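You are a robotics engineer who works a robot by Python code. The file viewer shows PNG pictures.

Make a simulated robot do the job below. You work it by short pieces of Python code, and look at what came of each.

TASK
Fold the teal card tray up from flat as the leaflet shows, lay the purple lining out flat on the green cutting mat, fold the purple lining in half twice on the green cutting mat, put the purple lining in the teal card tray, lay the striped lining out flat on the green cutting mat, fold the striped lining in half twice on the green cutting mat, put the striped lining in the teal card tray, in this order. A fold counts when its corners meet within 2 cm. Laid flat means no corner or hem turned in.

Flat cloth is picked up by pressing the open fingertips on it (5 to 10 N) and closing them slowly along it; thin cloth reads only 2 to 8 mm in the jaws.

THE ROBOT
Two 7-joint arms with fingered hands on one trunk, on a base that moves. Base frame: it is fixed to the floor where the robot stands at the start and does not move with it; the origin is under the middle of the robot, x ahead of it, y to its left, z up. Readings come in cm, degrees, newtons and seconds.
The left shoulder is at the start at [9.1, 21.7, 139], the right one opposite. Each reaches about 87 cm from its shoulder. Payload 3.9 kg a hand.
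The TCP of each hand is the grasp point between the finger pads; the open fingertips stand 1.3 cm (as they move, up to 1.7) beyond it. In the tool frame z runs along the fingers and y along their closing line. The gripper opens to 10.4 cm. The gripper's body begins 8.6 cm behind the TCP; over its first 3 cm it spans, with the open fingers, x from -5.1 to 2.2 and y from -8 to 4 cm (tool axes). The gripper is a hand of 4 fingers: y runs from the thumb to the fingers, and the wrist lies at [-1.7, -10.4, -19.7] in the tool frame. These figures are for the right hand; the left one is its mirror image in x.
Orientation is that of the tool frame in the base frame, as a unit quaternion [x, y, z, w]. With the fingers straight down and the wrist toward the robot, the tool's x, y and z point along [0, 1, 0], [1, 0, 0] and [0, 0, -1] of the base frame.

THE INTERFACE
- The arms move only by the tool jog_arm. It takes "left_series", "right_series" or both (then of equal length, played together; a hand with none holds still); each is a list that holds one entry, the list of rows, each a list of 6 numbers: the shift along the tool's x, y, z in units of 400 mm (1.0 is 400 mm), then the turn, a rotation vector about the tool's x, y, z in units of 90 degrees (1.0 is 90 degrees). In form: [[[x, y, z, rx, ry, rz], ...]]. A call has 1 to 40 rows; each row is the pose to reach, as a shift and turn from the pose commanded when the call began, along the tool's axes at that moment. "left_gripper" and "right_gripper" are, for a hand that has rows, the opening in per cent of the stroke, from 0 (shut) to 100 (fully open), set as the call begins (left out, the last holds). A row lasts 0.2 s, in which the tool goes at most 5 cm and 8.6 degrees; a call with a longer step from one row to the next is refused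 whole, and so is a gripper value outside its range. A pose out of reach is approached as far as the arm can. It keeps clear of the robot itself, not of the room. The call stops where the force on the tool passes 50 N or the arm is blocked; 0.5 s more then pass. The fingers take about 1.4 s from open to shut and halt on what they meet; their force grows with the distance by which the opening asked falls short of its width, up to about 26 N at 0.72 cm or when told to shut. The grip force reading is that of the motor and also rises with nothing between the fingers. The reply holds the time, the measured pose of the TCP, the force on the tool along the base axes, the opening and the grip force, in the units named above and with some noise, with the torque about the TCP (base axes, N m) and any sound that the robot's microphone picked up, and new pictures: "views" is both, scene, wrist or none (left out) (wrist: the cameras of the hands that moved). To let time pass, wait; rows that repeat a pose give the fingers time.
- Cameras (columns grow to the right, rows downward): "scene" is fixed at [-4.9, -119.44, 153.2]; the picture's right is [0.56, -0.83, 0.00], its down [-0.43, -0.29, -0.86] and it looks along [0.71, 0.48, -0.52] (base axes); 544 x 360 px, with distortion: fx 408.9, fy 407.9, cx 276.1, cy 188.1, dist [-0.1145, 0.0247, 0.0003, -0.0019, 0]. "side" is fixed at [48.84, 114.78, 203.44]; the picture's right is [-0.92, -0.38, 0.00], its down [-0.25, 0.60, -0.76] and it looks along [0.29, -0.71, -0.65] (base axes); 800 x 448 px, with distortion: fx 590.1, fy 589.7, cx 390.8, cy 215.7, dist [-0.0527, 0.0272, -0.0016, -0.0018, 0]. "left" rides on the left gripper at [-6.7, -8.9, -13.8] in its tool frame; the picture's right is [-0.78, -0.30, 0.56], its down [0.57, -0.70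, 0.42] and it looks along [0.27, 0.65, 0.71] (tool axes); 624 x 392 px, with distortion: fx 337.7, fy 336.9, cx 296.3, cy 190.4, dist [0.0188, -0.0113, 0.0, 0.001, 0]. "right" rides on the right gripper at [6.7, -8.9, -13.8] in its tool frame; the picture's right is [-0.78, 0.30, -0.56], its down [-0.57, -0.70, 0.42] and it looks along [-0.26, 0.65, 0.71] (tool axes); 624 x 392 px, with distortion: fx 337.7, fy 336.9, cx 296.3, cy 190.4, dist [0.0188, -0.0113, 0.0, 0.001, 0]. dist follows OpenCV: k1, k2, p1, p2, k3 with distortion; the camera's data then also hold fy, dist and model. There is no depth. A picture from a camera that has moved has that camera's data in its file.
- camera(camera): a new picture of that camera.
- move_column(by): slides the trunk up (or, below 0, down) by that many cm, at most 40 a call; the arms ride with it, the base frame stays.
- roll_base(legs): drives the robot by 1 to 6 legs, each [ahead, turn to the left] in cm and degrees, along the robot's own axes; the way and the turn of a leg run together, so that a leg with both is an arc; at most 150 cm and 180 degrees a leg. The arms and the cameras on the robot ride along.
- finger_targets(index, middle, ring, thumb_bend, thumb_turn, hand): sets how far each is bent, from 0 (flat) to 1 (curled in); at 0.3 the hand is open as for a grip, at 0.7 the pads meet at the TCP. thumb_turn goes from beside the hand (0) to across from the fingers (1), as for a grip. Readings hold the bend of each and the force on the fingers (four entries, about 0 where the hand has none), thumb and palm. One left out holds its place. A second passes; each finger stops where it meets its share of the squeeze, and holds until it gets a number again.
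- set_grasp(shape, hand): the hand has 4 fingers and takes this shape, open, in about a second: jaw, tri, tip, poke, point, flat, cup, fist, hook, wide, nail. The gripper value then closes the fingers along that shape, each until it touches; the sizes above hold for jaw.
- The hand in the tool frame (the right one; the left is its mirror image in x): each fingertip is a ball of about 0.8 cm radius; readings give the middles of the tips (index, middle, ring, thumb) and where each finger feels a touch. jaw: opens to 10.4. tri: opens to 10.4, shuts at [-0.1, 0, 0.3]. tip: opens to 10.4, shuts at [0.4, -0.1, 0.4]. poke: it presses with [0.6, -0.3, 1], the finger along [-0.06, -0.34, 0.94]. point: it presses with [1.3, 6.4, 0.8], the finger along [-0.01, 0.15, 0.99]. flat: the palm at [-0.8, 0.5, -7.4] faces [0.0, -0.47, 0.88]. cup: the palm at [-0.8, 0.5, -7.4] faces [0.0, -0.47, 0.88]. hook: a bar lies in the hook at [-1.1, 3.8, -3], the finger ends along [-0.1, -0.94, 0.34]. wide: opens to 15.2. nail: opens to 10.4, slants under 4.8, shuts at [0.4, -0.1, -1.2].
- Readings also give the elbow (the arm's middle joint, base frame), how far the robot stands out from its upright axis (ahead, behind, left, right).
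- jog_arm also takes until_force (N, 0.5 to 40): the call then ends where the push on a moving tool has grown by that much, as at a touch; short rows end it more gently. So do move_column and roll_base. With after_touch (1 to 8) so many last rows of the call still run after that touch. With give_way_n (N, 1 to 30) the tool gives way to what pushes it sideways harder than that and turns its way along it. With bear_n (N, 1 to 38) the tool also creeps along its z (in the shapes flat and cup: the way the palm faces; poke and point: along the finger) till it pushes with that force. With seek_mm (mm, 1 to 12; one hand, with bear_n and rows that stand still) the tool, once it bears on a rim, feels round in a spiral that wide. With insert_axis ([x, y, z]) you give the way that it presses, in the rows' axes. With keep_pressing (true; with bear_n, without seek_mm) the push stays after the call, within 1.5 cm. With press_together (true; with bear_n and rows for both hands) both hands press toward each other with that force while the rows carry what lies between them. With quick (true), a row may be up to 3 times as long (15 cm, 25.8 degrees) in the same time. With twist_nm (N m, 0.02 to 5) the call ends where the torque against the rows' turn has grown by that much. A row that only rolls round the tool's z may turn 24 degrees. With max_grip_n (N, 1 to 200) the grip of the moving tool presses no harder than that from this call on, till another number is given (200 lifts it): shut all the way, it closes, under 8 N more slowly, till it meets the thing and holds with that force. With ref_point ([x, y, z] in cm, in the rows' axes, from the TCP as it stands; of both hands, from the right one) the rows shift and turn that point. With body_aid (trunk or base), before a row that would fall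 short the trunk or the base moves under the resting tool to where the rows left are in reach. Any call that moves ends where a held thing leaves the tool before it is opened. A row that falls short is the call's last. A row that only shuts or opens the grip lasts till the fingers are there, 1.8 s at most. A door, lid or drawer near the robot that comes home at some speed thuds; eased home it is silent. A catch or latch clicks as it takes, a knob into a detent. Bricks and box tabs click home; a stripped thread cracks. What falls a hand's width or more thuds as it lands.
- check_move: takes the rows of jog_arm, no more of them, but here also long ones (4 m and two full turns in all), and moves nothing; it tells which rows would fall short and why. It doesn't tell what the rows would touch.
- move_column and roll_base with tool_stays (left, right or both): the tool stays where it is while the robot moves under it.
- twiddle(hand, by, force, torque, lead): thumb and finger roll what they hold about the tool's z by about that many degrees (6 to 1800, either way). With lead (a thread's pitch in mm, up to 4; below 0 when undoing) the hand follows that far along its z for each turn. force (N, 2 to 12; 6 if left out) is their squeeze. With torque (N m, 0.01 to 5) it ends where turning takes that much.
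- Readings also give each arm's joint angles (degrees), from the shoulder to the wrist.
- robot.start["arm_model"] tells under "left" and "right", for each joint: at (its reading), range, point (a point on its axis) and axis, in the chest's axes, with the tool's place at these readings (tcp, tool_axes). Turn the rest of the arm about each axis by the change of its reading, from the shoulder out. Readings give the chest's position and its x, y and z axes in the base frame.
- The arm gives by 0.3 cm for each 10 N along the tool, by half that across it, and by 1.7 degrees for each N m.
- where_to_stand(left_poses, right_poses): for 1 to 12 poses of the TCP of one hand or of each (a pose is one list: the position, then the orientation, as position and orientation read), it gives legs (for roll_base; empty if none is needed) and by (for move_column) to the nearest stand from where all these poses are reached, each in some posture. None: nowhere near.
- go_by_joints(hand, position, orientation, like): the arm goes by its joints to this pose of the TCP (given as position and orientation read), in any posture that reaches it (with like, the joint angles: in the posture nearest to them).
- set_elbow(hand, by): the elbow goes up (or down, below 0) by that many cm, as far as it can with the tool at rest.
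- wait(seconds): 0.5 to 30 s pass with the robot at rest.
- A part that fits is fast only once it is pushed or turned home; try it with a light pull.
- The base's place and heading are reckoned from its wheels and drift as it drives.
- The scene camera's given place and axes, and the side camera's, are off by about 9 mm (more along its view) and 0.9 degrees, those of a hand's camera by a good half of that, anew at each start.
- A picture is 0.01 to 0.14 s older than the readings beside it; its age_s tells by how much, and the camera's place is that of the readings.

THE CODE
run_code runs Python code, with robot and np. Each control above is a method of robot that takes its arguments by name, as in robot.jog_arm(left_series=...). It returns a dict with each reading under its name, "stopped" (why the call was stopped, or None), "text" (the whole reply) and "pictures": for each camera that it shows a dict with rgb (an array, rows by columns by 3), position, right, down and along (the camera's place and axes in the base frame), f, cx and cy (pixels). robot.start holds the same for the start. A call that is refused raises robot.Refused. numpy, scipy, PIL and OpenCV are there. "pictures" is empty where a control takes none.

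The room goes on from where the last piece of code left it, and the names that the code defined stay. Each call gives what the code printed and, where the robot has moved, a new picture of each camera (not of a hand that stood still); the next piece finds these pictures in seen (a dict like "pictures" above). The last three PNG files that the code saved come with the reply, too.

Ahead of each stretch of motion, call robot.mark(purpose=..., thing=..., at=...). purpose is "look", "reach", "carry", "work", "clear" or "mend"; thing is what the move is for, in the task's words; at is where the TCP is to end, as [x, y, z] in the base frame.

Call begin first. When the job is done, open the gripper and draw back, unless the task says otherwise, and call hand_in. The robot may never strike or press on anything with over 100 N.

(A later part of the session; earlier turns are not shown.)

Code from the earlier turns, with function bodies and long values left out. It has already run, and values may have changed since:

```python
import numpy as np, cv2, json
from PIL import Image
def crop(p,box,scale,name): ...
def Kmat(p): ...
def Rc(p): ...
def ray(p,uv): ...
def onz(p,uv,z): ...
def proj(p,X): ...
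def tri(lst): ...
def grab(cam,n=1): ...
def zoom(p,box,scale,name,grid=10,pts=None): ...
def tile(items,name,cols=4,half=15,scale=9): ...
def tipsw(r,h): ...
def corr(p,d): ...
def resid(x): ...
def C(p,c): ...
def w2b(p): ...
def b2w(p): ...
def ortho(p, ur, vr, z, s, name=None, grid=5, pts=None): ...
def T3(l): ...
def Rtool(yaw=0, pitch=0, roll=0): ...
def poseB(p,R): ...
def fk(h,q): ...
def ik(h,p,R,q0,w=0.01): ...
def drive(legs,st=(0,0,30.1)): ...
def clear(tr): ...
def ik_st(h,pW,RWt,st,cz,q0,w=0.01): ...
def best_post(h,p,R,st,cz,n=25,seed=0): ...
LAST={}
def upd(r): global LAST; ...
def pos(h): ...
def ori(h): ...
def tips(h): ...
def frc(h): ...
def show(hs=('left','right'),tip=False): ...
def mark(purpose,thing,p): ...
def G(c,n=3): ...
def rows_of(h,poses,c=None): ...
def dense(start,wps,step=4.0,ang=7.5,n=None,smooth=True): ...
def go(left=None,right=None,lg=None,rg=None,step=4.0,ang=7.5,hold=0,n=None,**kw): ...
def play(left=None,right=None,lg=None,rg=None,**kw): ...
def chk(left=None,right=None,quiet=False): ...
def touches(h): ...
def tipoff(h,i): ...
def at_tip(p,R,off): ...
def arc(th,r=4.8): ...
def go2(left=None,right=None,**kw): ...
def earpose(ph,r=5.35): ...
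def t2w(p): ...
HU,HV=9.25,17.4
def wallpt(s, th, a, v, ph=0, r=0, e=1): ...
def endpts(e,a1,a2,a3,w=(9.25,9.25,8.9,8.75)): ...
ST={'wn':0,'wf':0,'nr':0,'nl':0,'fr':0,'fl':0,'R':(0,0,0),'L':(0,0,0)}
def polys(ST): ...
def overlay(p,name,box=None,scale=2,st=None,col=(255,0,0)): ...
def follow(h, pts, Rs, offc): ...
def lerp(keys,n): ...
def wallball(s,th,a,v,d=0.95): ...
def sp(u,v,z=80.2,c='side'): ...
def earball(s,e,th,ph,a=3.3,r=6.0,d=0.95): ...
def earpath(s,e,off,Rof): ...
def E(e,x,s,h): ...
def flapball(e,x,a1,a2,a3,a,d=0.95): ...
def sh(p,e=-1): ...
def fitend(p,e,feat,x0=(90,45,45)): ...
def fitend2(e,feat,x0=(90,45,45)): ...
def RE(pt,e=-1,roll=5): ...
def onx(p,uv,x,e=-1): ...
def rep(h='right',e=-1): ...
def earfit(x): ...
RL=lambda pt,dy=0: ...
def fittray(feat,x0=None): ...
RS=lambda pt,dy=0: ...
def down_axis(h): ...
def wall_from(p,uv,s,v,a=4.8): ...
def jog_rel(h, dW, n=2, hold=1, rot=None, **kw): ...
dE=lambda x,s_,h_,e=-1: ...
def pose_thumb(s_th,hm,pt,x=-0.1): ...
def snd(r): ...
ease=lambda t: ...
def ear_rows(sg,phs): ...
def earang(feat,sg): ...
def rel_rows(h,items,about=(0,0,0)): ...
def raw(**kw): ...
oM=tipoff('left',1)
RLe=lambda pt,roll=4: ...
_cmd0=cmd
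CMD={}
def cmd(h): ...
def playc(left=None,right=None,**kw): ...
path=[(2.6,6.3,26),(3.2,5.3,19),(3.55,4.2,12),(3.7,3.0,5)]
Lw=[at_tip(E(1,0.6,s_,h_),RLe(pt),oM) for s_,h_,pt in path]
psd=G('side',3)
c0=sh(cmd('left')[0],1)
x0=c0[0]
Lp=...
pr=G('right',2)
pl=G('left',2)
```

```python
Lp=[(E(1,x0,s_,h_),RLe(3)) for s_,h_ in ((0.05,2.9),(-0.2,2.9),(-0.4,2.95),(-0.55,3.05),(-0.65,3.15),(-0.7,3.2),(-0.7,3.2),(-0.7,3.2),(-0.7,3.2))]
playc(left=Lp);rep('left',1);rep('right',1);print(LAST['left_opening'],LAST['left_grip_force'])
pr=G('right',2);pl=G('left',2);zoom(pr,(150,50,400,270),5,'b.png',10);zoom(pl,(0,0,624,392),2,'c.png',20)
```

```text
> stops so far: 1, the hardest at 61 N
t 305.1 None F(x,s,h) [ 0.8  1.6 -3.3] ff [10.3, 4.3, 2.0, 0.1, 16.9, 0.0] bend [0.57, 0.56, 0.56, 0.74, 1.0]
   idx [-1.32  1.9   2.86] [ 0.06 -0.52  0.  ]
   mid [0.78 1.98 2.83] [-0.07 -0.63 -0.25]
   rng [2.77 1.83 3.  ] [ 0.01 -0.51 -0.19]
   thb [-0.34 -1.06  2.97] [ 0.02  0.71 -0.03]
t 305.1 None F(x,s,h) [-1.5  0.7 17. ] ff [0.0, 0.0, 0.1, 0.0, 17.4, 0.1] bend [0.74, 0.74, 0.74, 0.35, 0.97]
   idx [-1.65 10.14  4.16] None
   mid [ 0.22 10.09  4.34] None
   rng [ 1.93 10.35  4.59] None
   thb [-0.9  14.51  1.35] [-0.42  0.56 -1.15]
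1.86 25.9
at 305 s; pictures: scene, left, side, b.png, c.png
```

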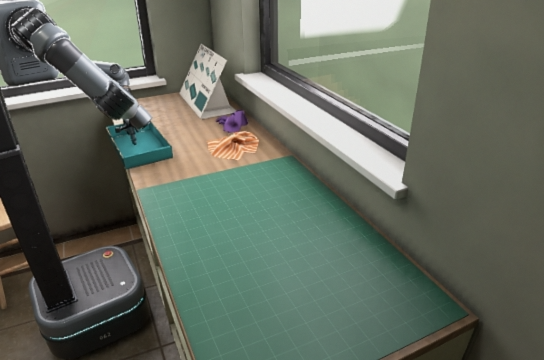

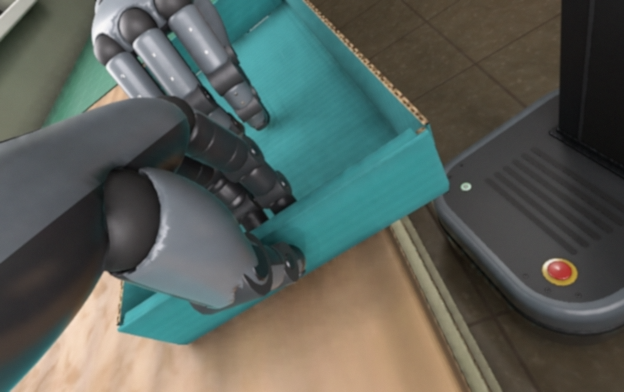

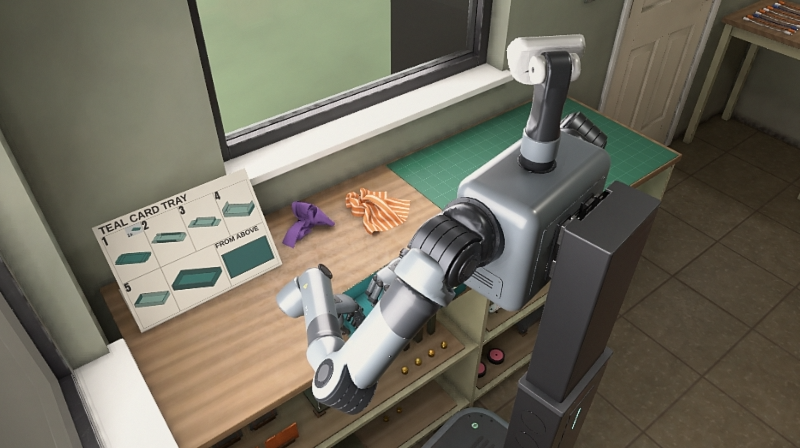

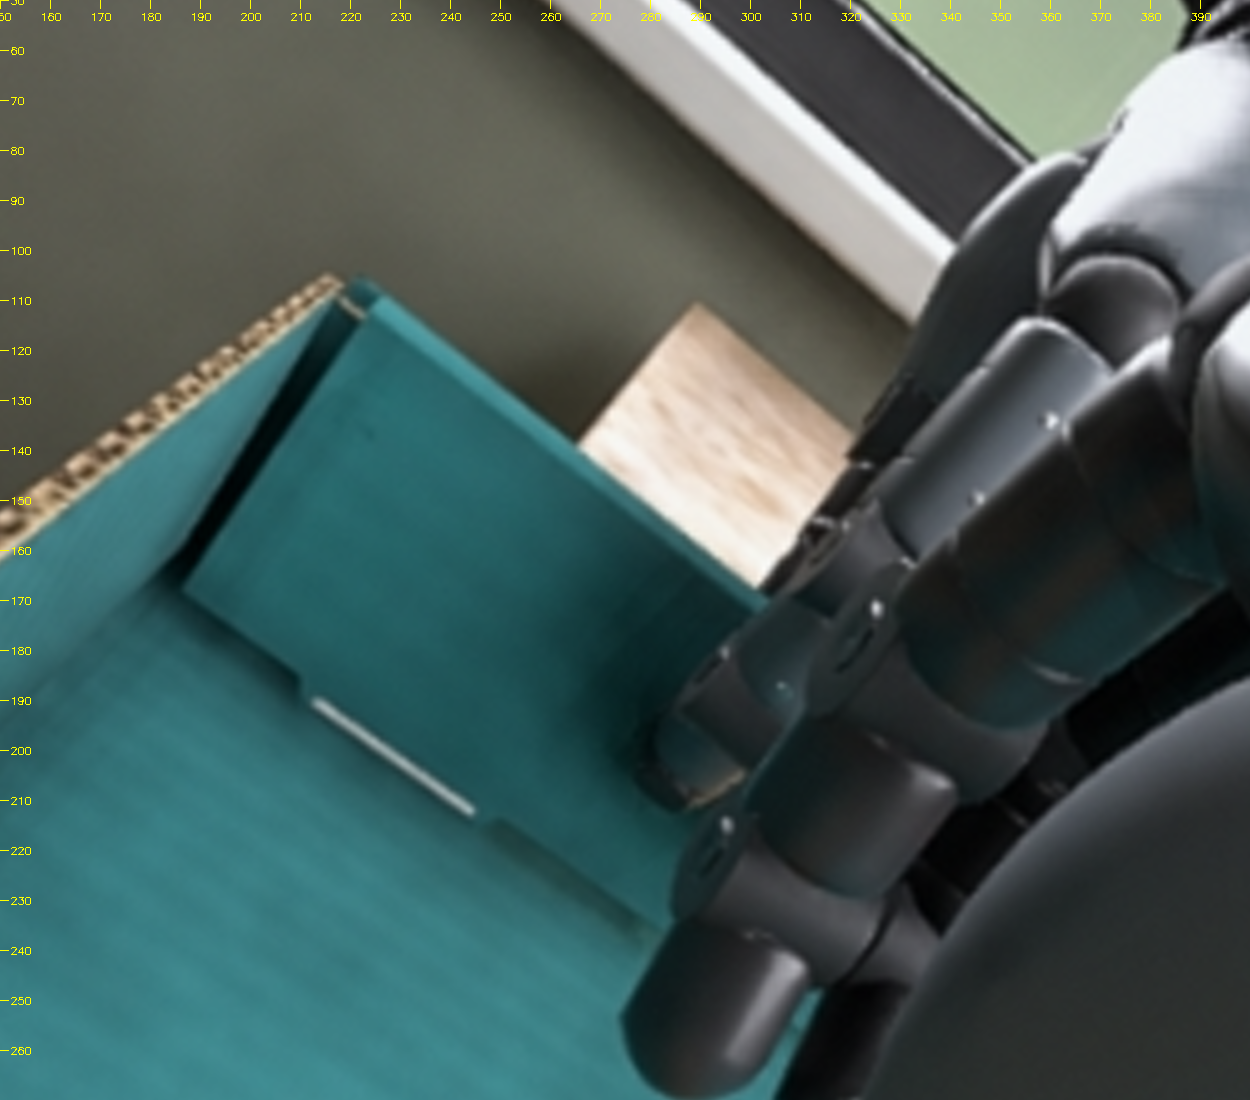

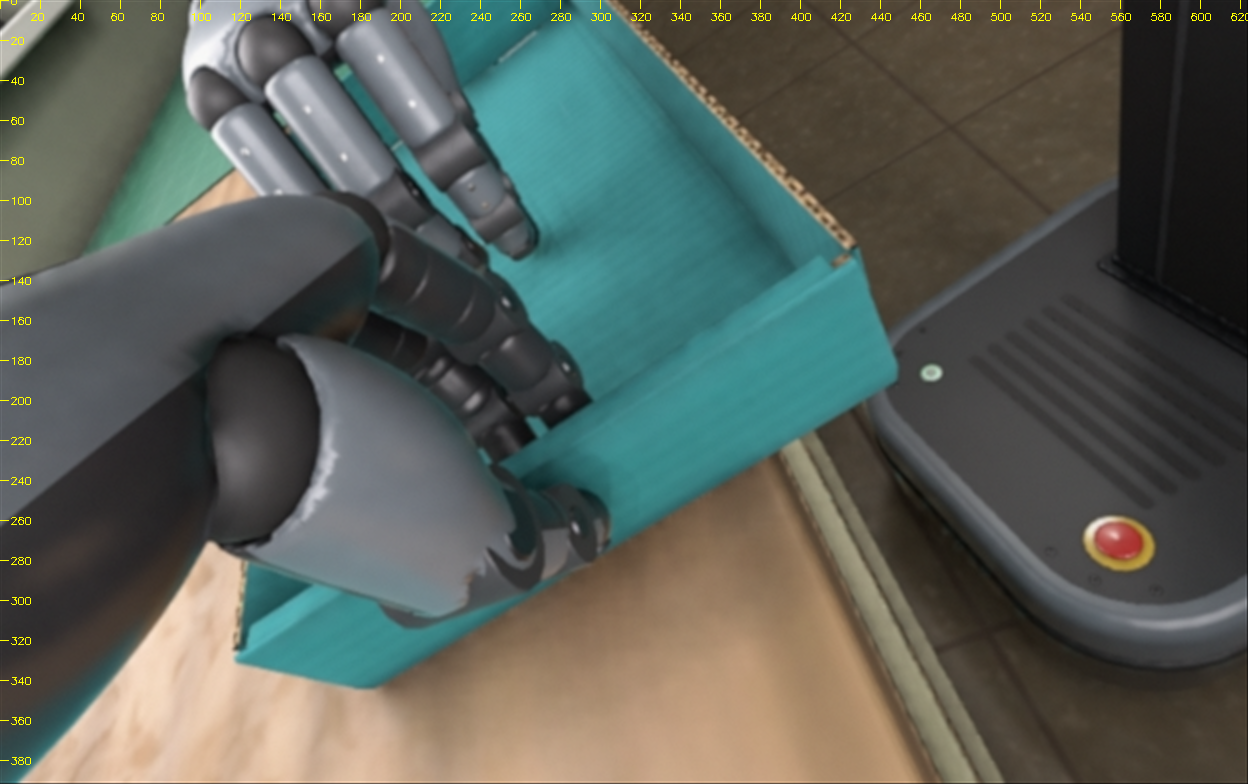

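```python
c=(np.array(LAST['left_touch'][1])+np.array(LAST['left_touch'][3]))/2
rot=(RLe(13)*RLe(3).inv()).as_rotvec(degrees=True)
jog_rel('left',dE(0,-0.1,0.0,1),4,4,rot=rot,ref_point=c.tolist());CMD['left']=None
rep('left',1);rep('right',1);print(LAST['left_opening'],LAST['left_grip_force'])
pr=G('right',2);pl=G('left',2);zoom(pr,(150,50,400,270),5,'b.png',10);zoom(pl,(0,0,624,392),2,'c.png',20)
```

```text
> stops so far: 1, the hardest at 61 N
t 307.6 None F(x,s,h) [-0.5  1.1 -2.6] ff [10.2, 3.5, 2.8, 0.0, 17.1, 0.0] bend [0.57, 0.57, 0.57, 0.74, 1.0]
   idx [-1.06  1.68  3.34] [ 0.09 -0.36 -0.17]
   mid [0.94 1.88 3.36] [-0.02 -0.58 -0.23]
   rng [3.08 1.75 3.44] [-0.03 -0.46 -0.2 ]
   thb [-0.16 -0.89  2.97] [ 0.1   0.47 -0.02]
t 307.6 None F(x,s,h) [-0.8 -0.2 16.6] ff [0.0, 0.0, 0.0, 0.0, 17.0, 0.0] bend [0.74, 0.74, 0.74, 0.35, 0.98]
   idx [-1.65 10.12  4.15] None
   mid [ 0.23 10.07  4.33] None
   rng [ 1.94 10.34  4.59] None
   thb [-0.92 14.4   1.33] [-0.41  0.5  -1.03]
1.74 26.4
at 308 s; pictures: scene, left, side, b.png, c.png
```

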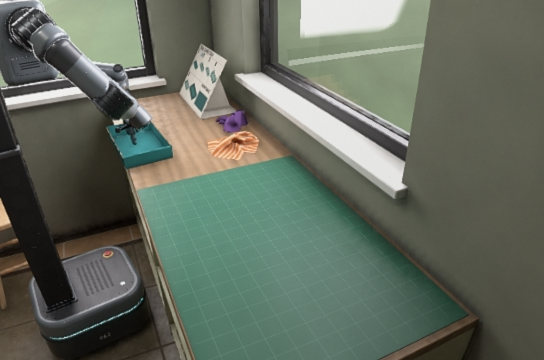

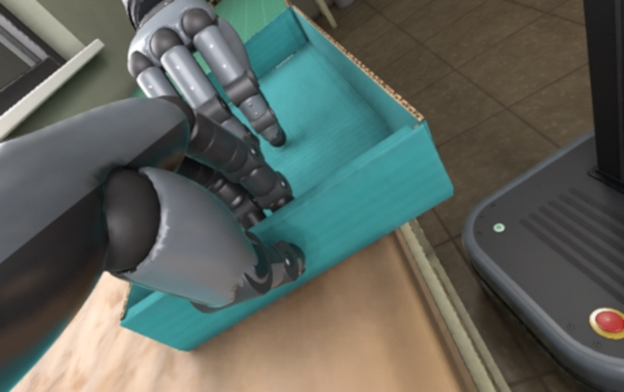

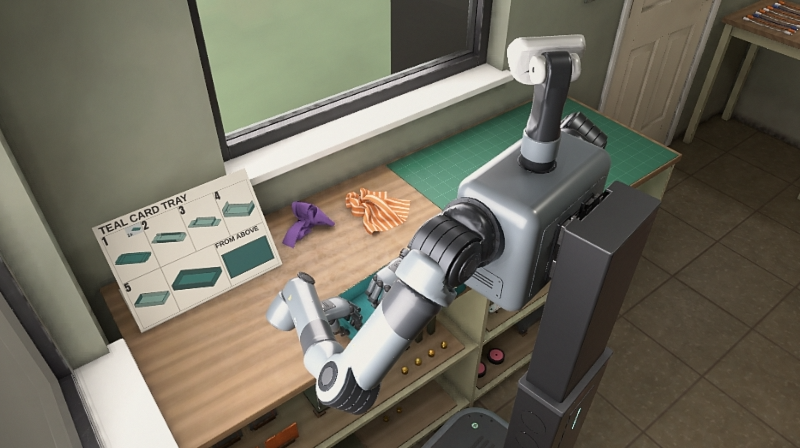

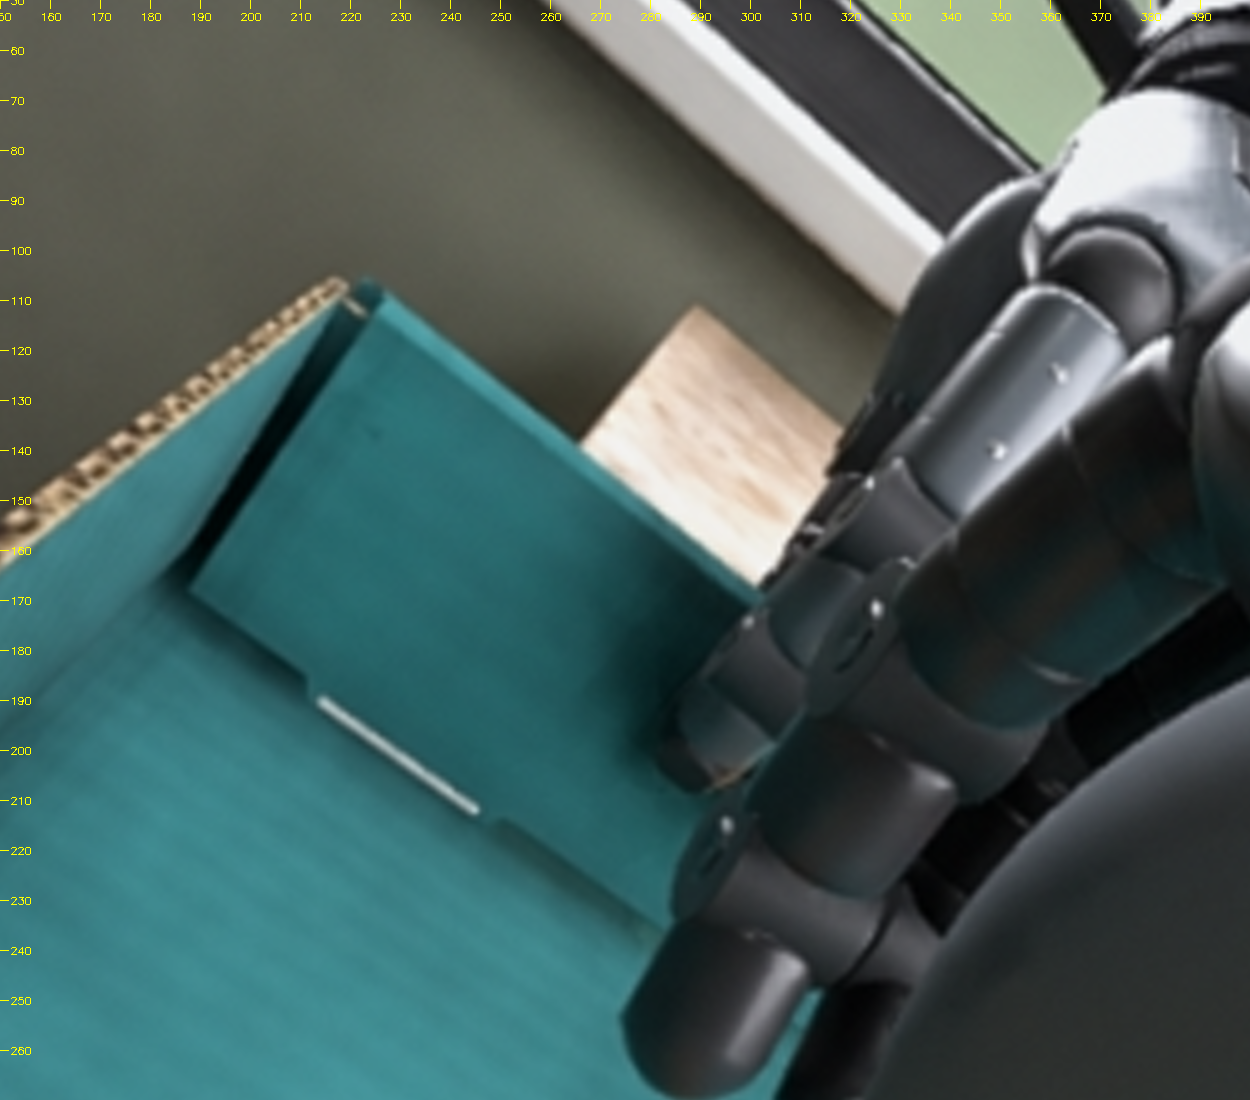

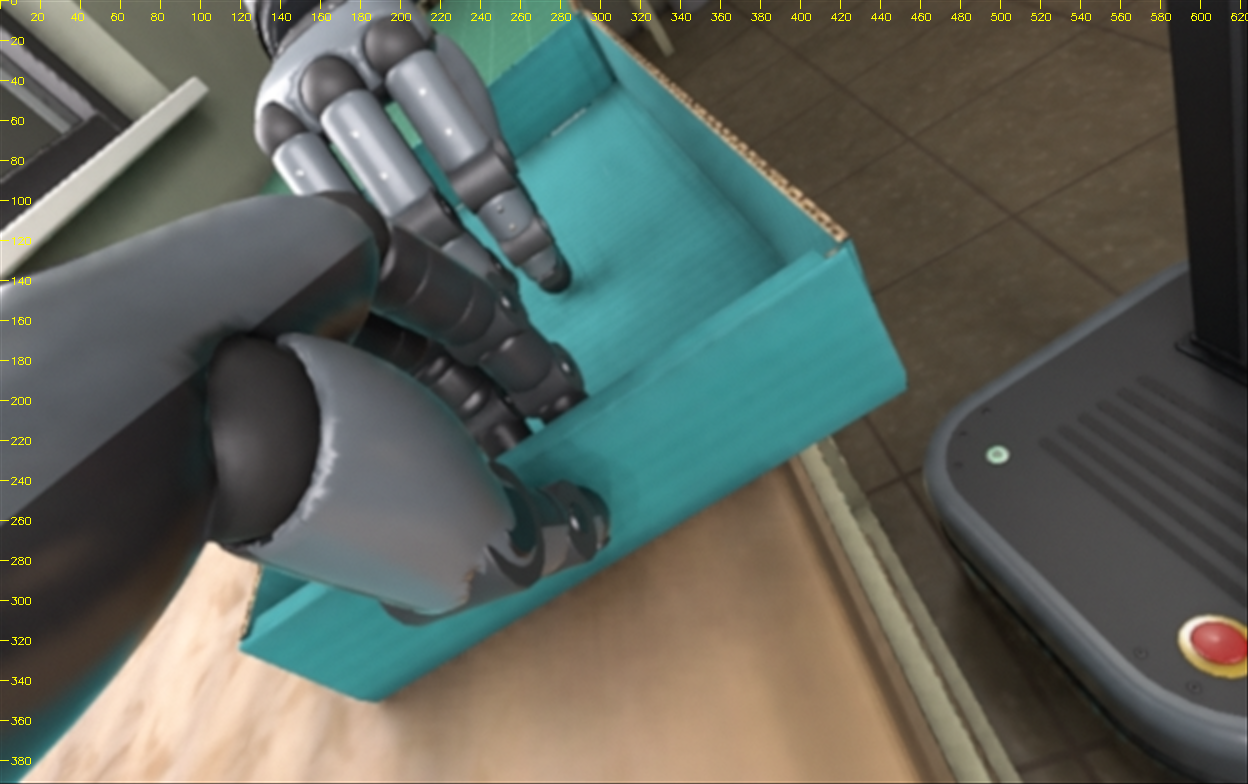

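```python
c=np.array(LAST['left_touch'][3])
rot=(RLe(-14)*RLe(13).inv()).as_rotvec(degrees=True)
jog_rel('left',dE(0,0.15,-0.15,1),6,3,rot=rot,ref_point=c.tolist())
rep('left',1);rep('right',1);print(LAST['left_opening'],LAST['left_grip_force'])
pr=G('right',2);pl=G('left',2);zoom(pr,(150,50,400,270),5,'b.png',10);zoom(pl,(0,0,624,392),2,'c.png',20)
```

```text
> stops so far: 1, the hardest at 61 N
t 309.9 None F(x,s,h) [0.4 4.8 6. ] ff [15.8, 9.3, 3.6, 0.0, 20.4, 0.0] bend [0.6, 0.57, 0.58, 0.71, 1.0]
   idx [-1.06  1.61  2.94] [-0.16 -0.36 -0.35]
   mid [0.91 2.   2.73] [ 0.5  -0.46 -0.79]
   rng [3.04 1.85 3.01] [ 0.2  -0.41 -0.64]
   thb [-0.3  -1.09  3.57] [ 0.22  0.59 -0.08]
t 309.9 None F(x,s,h) [-1.   0.2 19.9] ff [0.0, 0.0, 0.0, 0.0, 18.5, 0.0] bend [0.74, 0.74, 0.74, 0.35, 0.98]
   idx [-1.76 10.16  3.95] None
   mid [ 0.11 10.1   4.13] None
   rng [ 1.82 10.37  4.4 ] None
   thb [-0.89 14.3   1.08] [-0.41  0.54 -0.97]
1.6 26.2
at 310 s; pictures: scene, left, side, b.png, c.png
```

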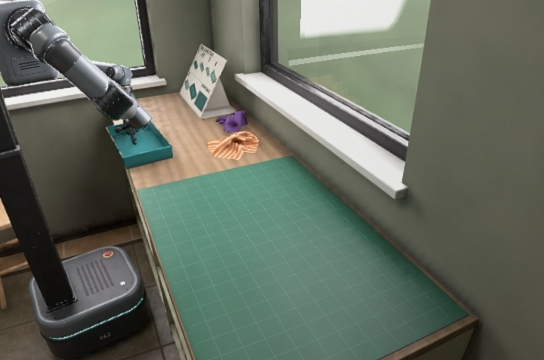

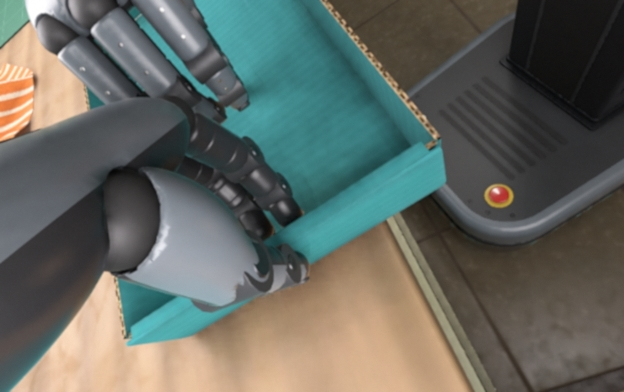

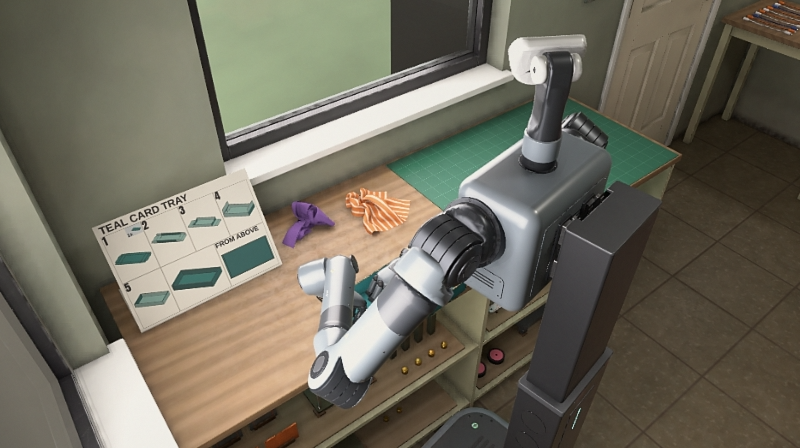

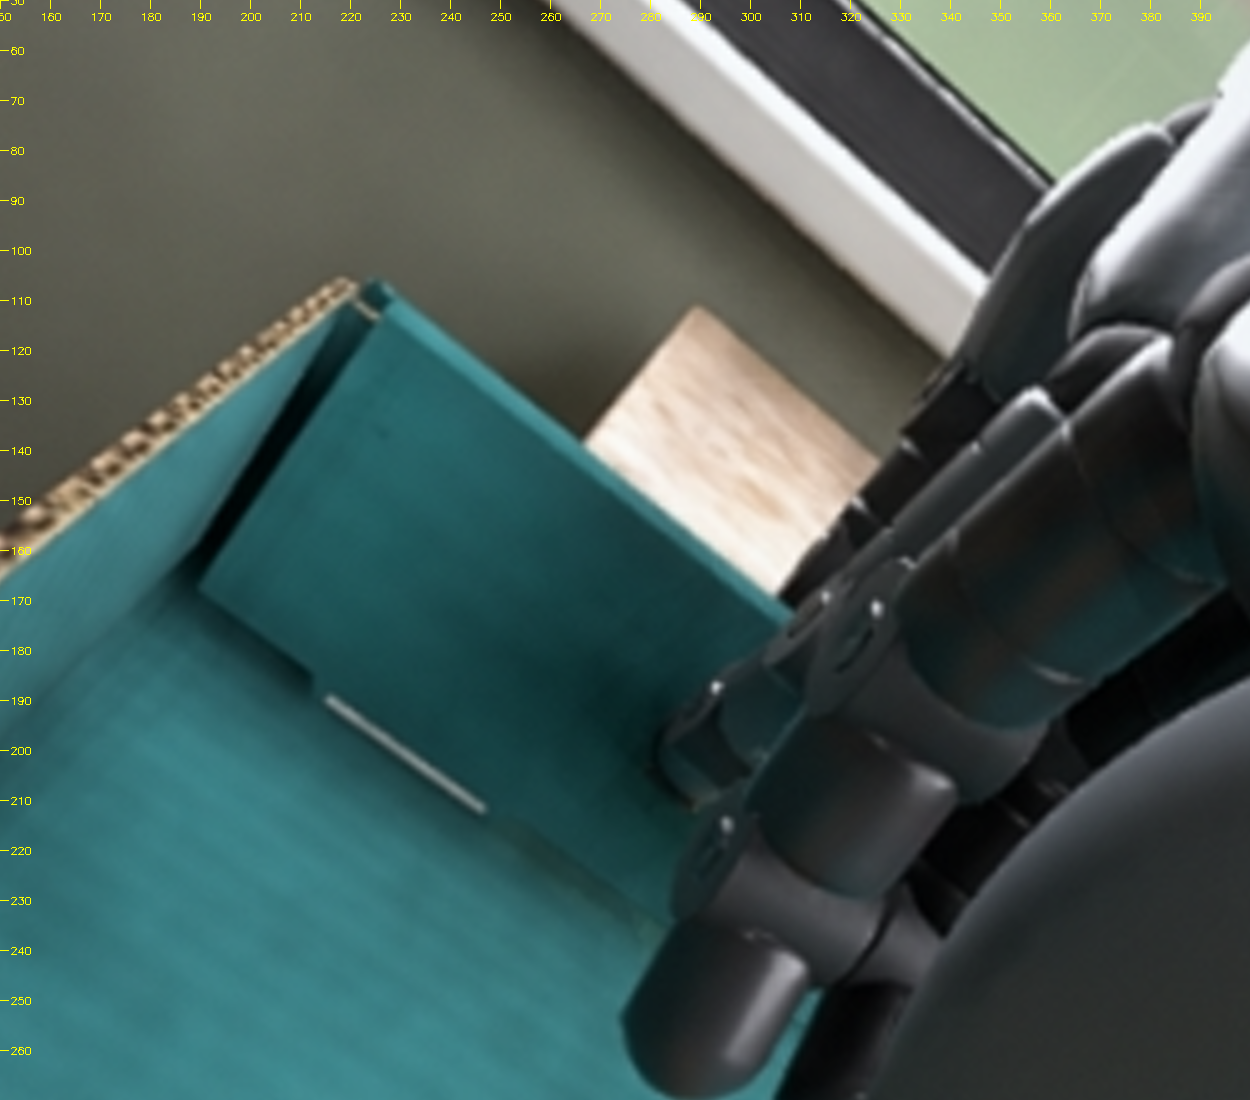

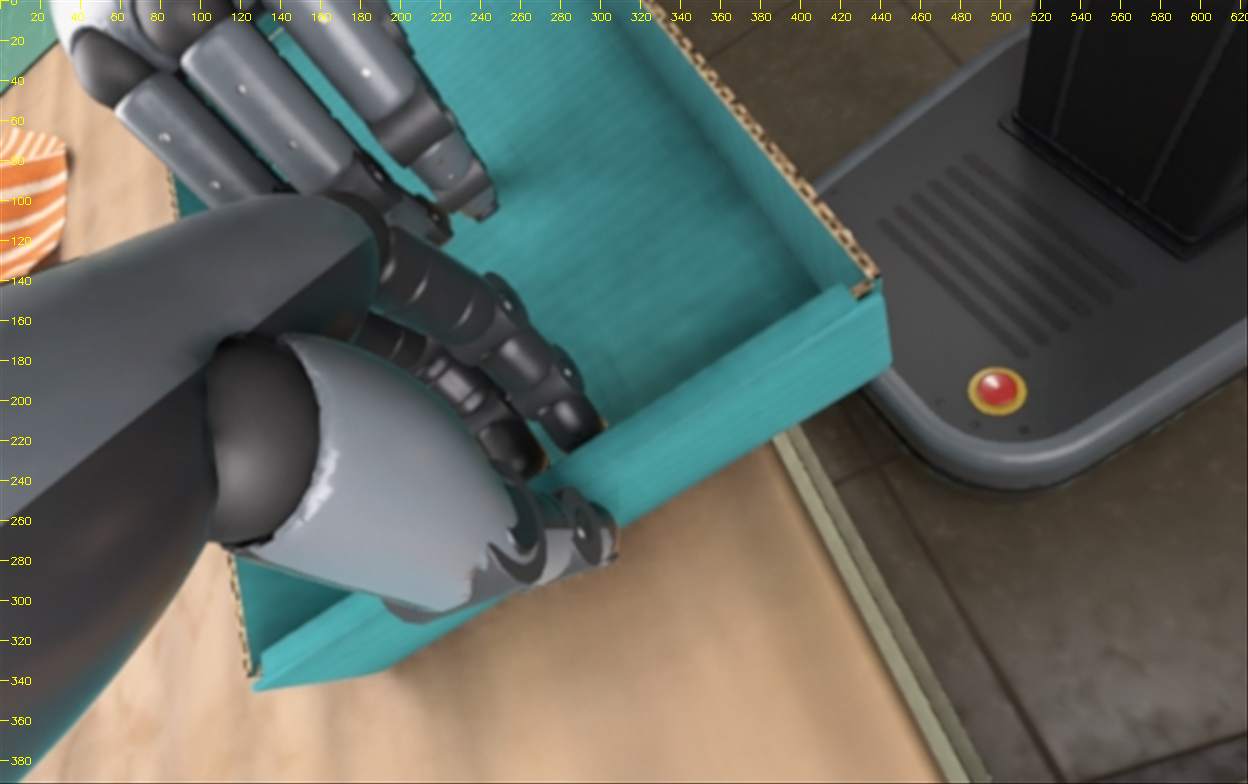

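```python
for c in ['left','right','side','scene']:
    globals()['p_'+c]=G(c,3)
Image.fromarray(p_left['rgb']).resize((1248,784),Image.BICUBIC).save('l.png')
Image.fromarray(p_right['rgb']).resize((1248,784),Image.BICUBIC).save('r.png')
c=proj(p_side,w2b(E(1,0,3,2)));print(c)
c=np.array(c).ravel()
zoom(p_side,(c[0]-90,c[1]-70,c[0]+90,c[1]+70),6,'s.png')
r=upd(robot.wait(seconds=0.5)) if False else None
rep('left',1);rep('right',1)
print(HV, LAST['left_opening'] if 'left_opening' in LAST else [k for k in LAST])
```

```text
[[357.53576172 323.98537339]]
t 309.9 None F(x,s,h) [0.4 4.8 6. ] ff [15.8, 9.3, 3.6, 0.0, 20.4, 0.0] bend [0.6, 0.57, 0.58, 0.71, 1.0]
   idx [-1.06  1.61  2.94] [-0.16 -0.36 -0.35]
   mid [0.91 2.   2.73] [ 0.5  -0.46 -0.79]
   rng [3.04 1.85 3.01] [ 0.2  -0.41 -0.64]
   thb [-0.3  -1.09  3.57] [ 0.22  0.59 -0.08]
t 309.9 None F(x,s,h) [-1.   0.2 19.9] ff [0.0, 0.0, 0.0, 0.0, 18.5, 0.0] bend [0.74, 0.74, 0.74, 0.35, 0.98]
   idx [-1.76 10.16  3.95] None
   mid [ 0.11 10.1   4.13] None
   rng [ 1.82 10.37  4.4 ] None
   thb [-0.89 14.3   1.08] [-0.41  0.54 -0.97]
17.4 1.6
at 310 s; pictures: l.png, r.png, s.png
```

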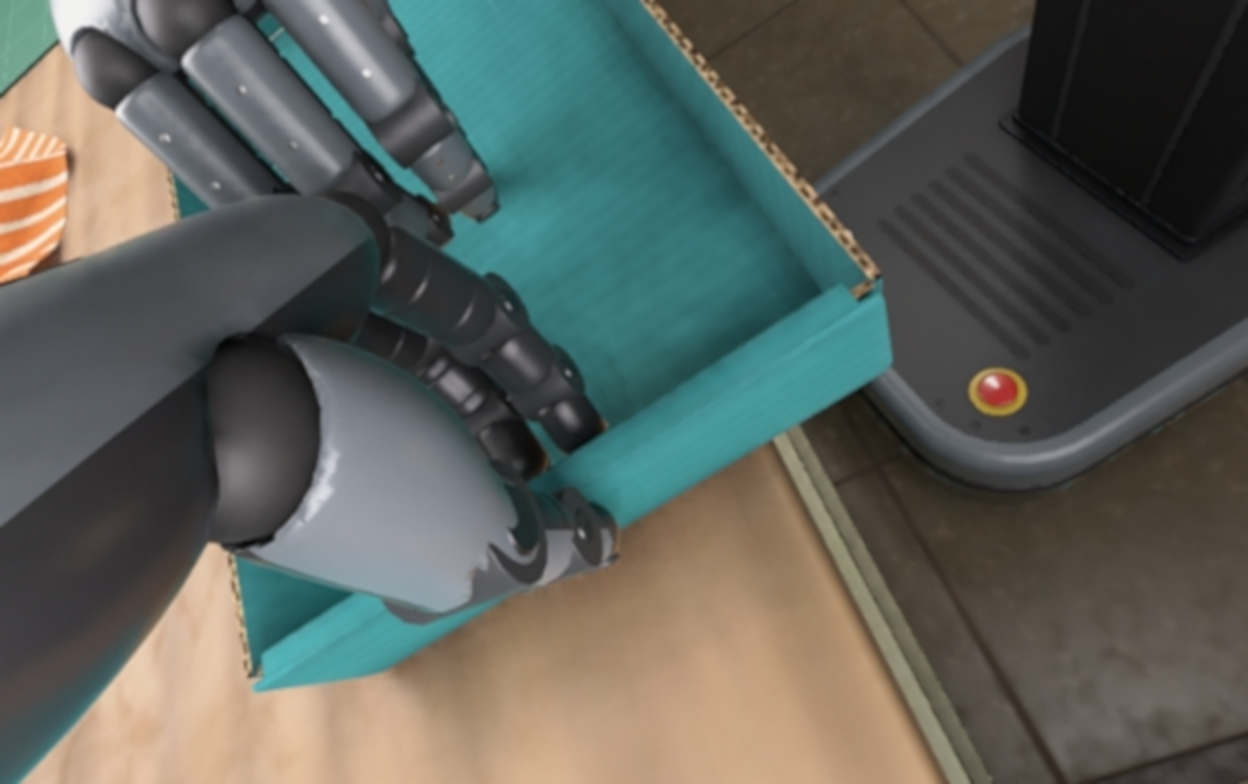

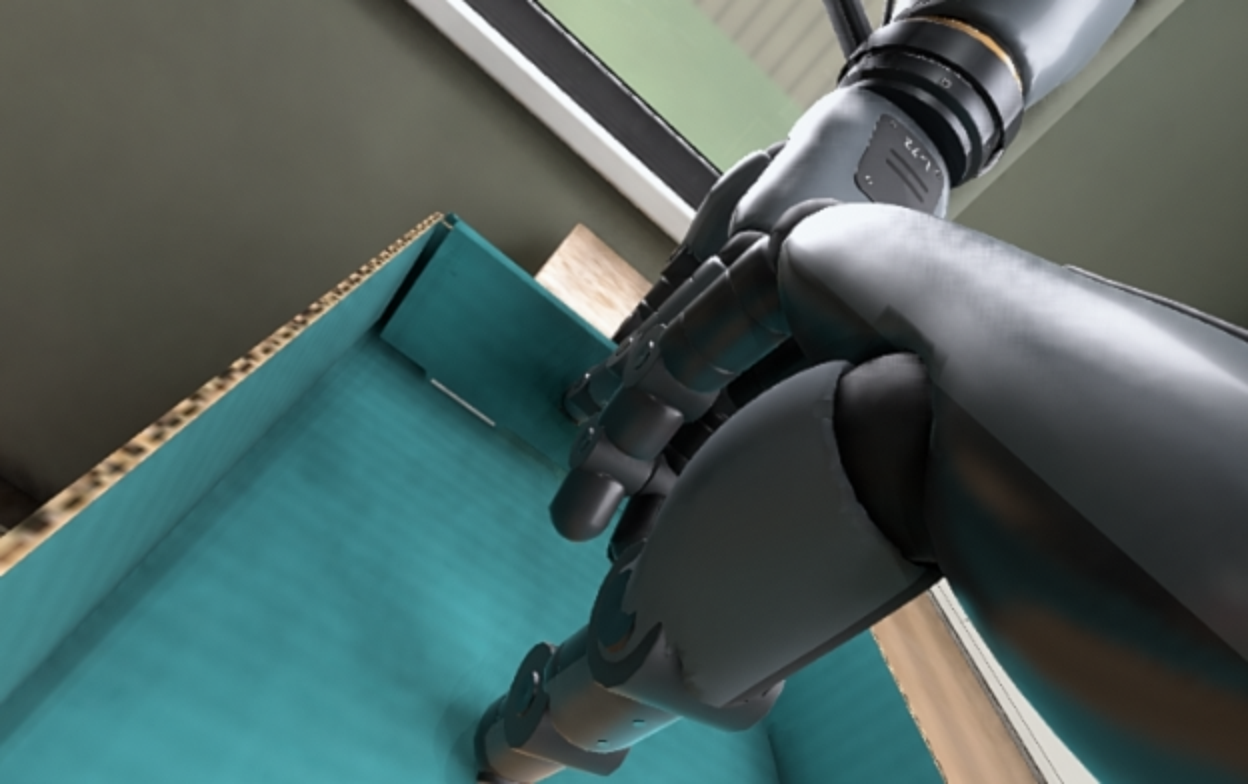

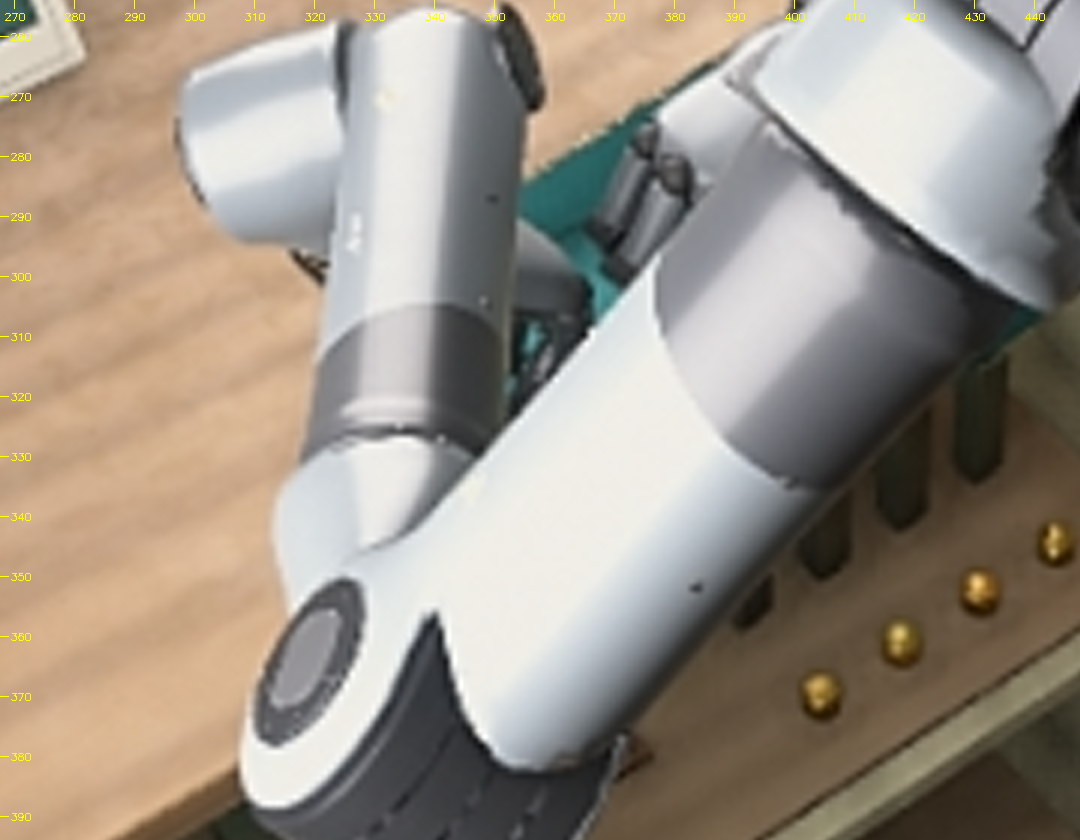

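```python
p_right=G('right',6)
zoom(p_right,(170,90,330,260),6,'r.png')
print(LAST['text'])
```

```text
time_s: 309.9
left_position: [96.65, 31.43, 83.8]
left_orientation: [0.972, -0.207, -0.008, -0.115]
left_contact_force: [-1.6, -4.5, 6.0]
left_mean force: [-1.74, -3.06, 5.37]
left_wrist_torque: [-0.61, 0.15, -0.09]
left_opening: 1.6
left_grip_force: 26.2
left_shape: wide
left_bend: [0.6, 0.57, 0.58, 0.71, 1.0]
left_finger forces: [15.8, 9.3, 3.6, 0.0, 20.4, 0.0]
left_fingertips: [[-0.89, 2.15, 0.3], [1.08, 2.59, 0.29], [3.19, 2.4, -0.09], [-0.11, -0.61, 0.23]]
left_touch: [[-1.02, 1.88, 0.73], [1.64, 2.32, 1.13], [3.44, 2.14, 0.61], [0.1, -0.02, 0.16]]
left_joint angles: [7.1, 50.1, -41.2, 112.0, 62.7, -68.6, -52.3]
left_elbow: [81.34, 62.62, 114.27]
right_position: [91.46, 22.32, 83.98]
right_orientation: [0.197, 0.95, 0.233, 0.066]
right_contact_force: [-1.0, 0.2, 19.9]
right_mean force: [-0.51, 0.33, 18.76]
right_still pressing with: 18
right_wrist_torque: [-0.76, 0.44, -0.04]
right_opening: 3.61
right_grip_force: 9.2
right_shape: fingers
right_bend: [0.74, 0.74, 0.74, 0.35, 0.98]
right_finger forces: [0.0, 0.0, 0.0, 0.0, 18.5, 0.0]
right_fingertips: [[0.71, -0.06, -0.19], [-1.17, 0.02, -0.29], [-2.88, -0.14, -0.61], [0.0, -5.09, 0.41]]
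right_touch: [-, -, -, [0.45, -6.01, 1.01]]
right_joint angles: [30.3, 38.9, -76.2, 101.8, 96.5, -14.3, -63.8]
right_elbow: [62.54, -15.83, 113.96]
left joints allow a turn about the tool's z of: [200.0, -140.0]
trunk travel left (down, up): [-79.3, 14.7]
robot x, y, heading: [53.94, 26.98, -20.4]
stands out: [46.1, 23.5, 51.0, 43.5]
chest position: [54.17, 26.87, 134.05]
chest axes: [[0.9353, -0.3539, 0.0019], [0.3539, 0.9353, 0.0007], [-0.002, 0.0, 1.0]]
stops so far: 1, the hardest at 61 N
at 310 s; pictures: r.png
```

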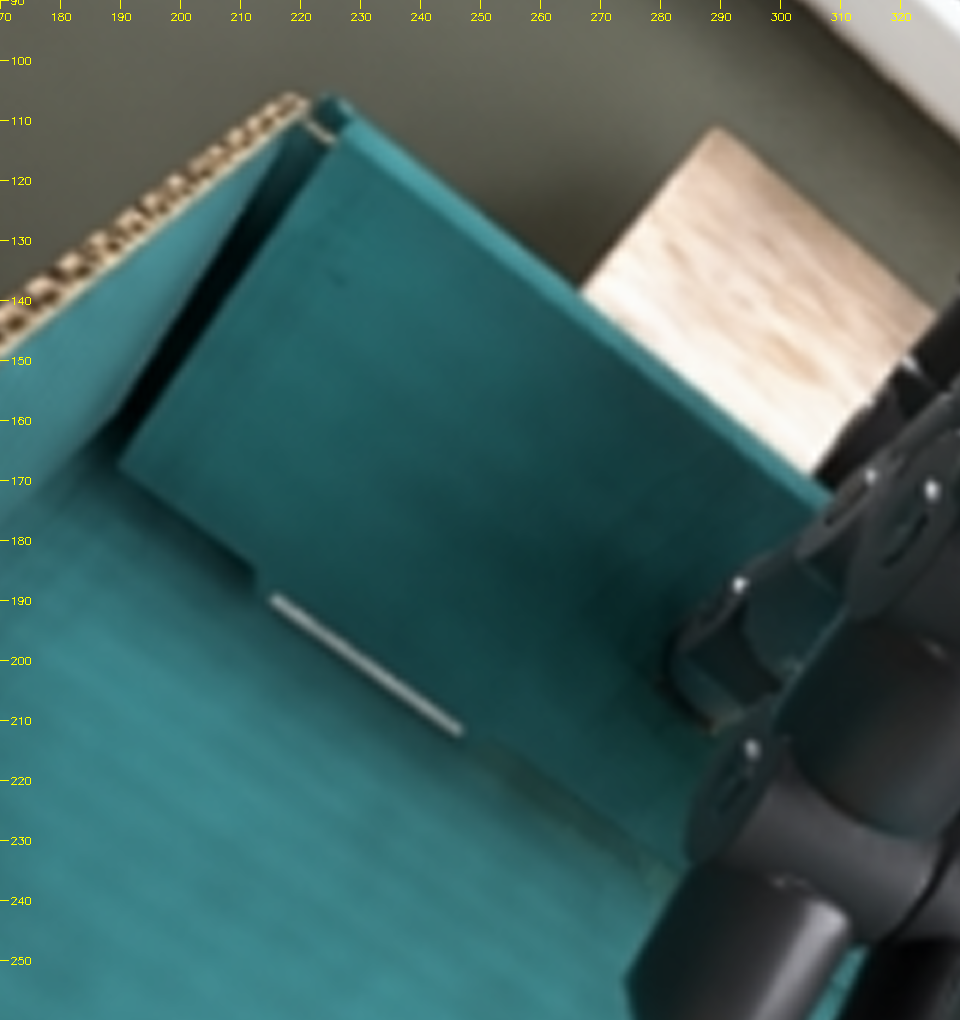

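```python
for nm,uv in [('line a',(215,189.5)),('line b',(247,212)),('tab corner',(212.5,188)),('tab top',(212.5,184.5)),('wall corner',(189.5,167.5)),('top',(227,112)),('long top',(221,109))]:
    for z in (80.15,80.45,80.75):
        X=b2w(onz(p_right,uv,z)).ravel();print(nm,z,sh(X,1),end=' | ')
    print(onx(p_right,uv,-8.75,1))
print(sh(b2w(p_right['position']),1))
ST2=dict(ST);ST2.update({'nl':90,'fl':90,'L':(90,90,90)})
overlay(p_right,'r.png',(170,90,330,260),6,ST2)
overlay(p_left,'l.png',None,2,ST2)
```

```text
line a 80.15 [-5.8  1.8  0. ] | line a 80.45 [-5.85  2.38  0.3 ] | line a 80.75 [-5.9   2.96  0.6 ] | [-8.75 36.87 18.16]
line b 80.15 [-2.86  1.74  0.  ] | line b 80.45 [-2.99  2.32  0.3 ] | line b 80.75 [-3.11  2.9   0.6 ] | [-8.75 29.37 14.27]
tab corner 80.15 [-6.01  1.84  0.  ] | tab corner 80.45 [-6.06  2.42  0.3 ] | tab corner 80.75 [-6.1  3.   0.6] | [-8.75 38.38 18.96]
tab top 80.15 [-6.14  1.39  0.  ] | tab top 80.45 [-6.18  1.98  0.3 ] | tab top 80.75 [-6.22  2.57  0.6 ] | [-8.75 39.83 19.55]
wall corner 80.15 [-8.19  1.34  0.  ] | wall corner 80.45 [-8.18  1.93  0.3 ] | wall corner 80.75 [-8.17  2.52  0.6 ] | [ -8.75 -25.63 -13.68]
top 80.15 [ -9.04 -16.29   0.  ] | top 80.45 [ -9.   -15.25   0.3 ] | top 80.75 [ -8.97 -14.21   0.6 ] | [-8.75 -7.42  2.56]
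long top 80.15 [ -9.76 -15.69   0.  ] | long top 80.45 [ -9.71 -14.66   0.3 ] | long top 80.75 [ -9.65 -13.64   0.6 ] | [-8.75  4.1   5.79]
[-7.71 24.49 11.75]
at 310 s; pictures: r.png, l.png
```

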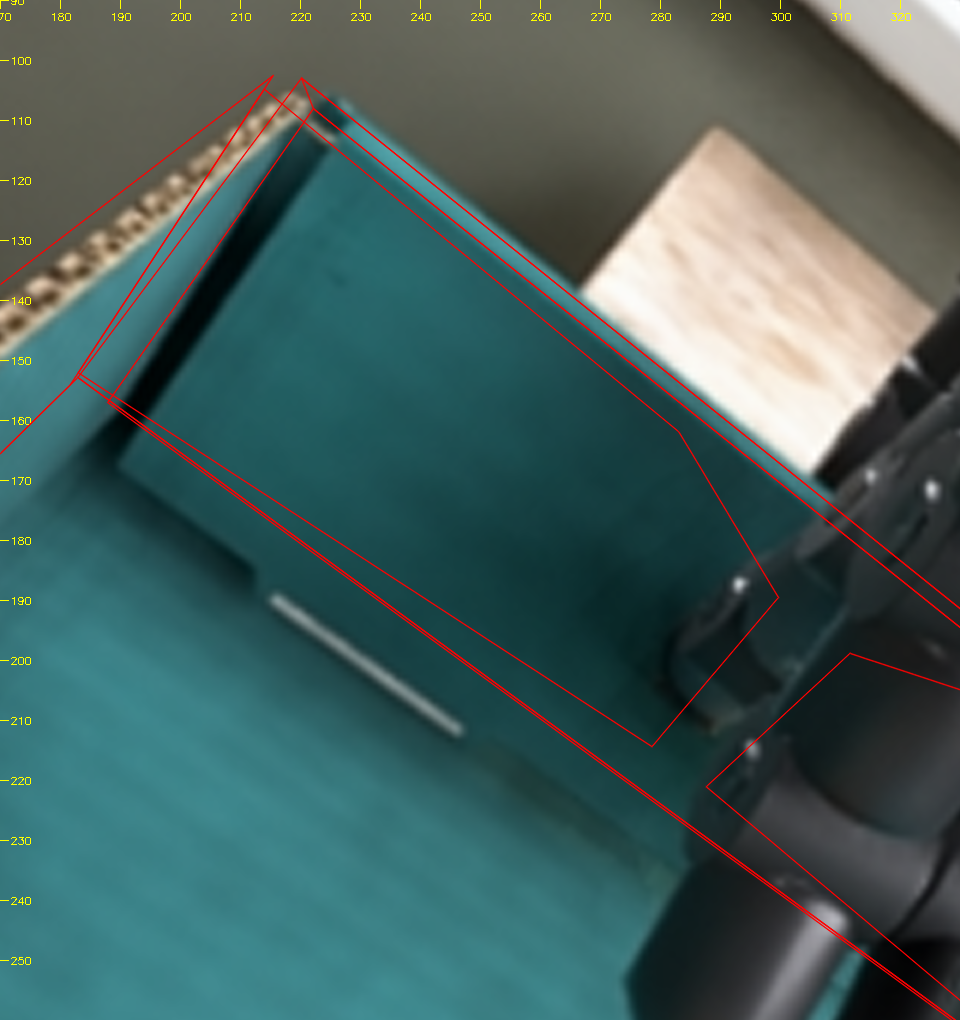

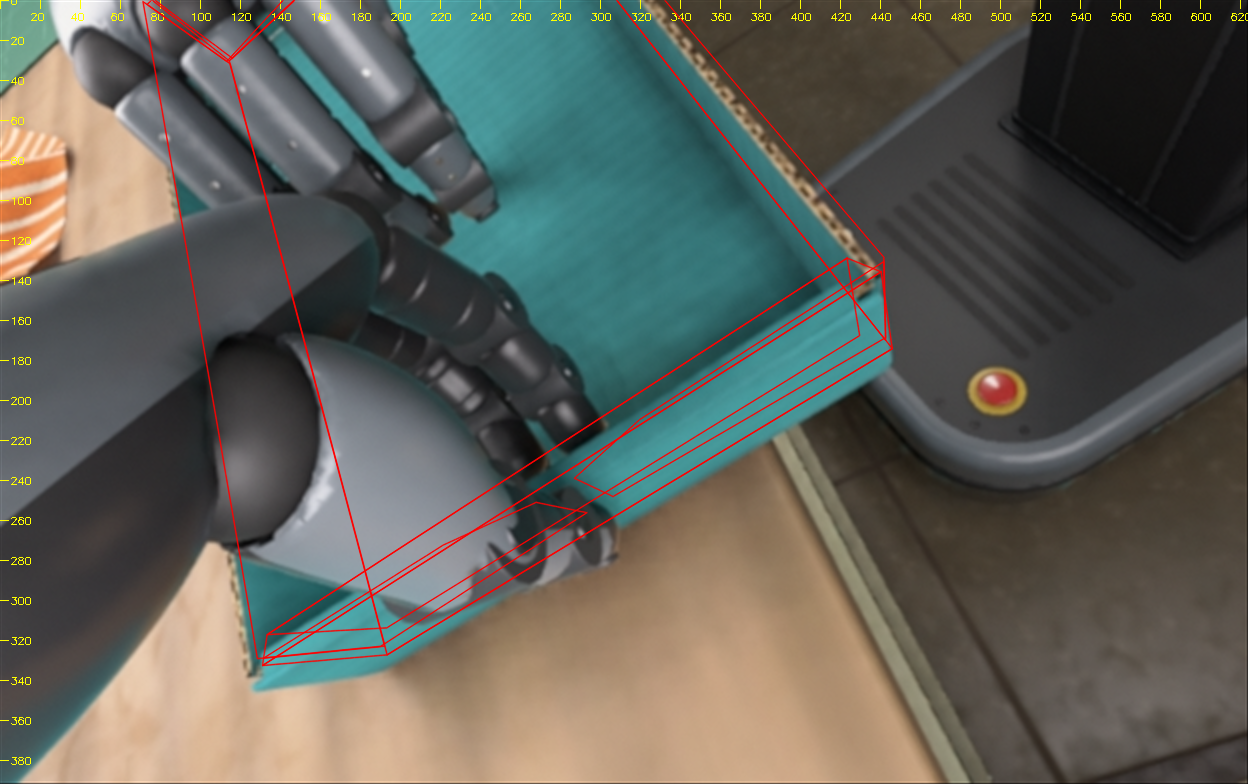

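```python
print(sh(pos('left'),1), np.degrees((ori('left').inv()*RLe(-14)).magnitude()))
R1=RLe(0)
x0=sh(pos('left'),1)[0]
tgt=(E(1,x0,0.25,2.05),R1)
mark('work','teal card tray',tgt[0])
cur=cmd('left')
mid=(E(1,x0,0.05,3.3),RLe(-9))
ps=dense(cur,[mid],0.3,2.5,3)+dense(mid,[tgt],0.35,2.5)
print(len(ps))
r=play(left=ps,lg=3.2/15.2*100,until_force=12)
rep('left',1)
p=G('right',3);zoom(p,(170,90,330,260),5,'r.png')
```

```text
[-0.17 -0.44  3.65] 1.3538449947625573
7
  > stops so far: 1, the hardest at 61 N
t 311.8 None F(x,s,h) [-0.9  2.3  1.5] ff [2.2, 0.1, 0.0, 0.1, 0.0, 0.0] bend [0.53, 0.5, 0.52, 0.56, 1.0]
   idx [-1.11  3.25  1.47] [-0.08 -0.56 -0.37]
   mid [0.88 3.66 1.35] None
   rng [2.96 3.24 1.51] None
   thb [-0.25 -2.28  1.67] None
at 313 s; pictures: scene, left, side, r.png
```

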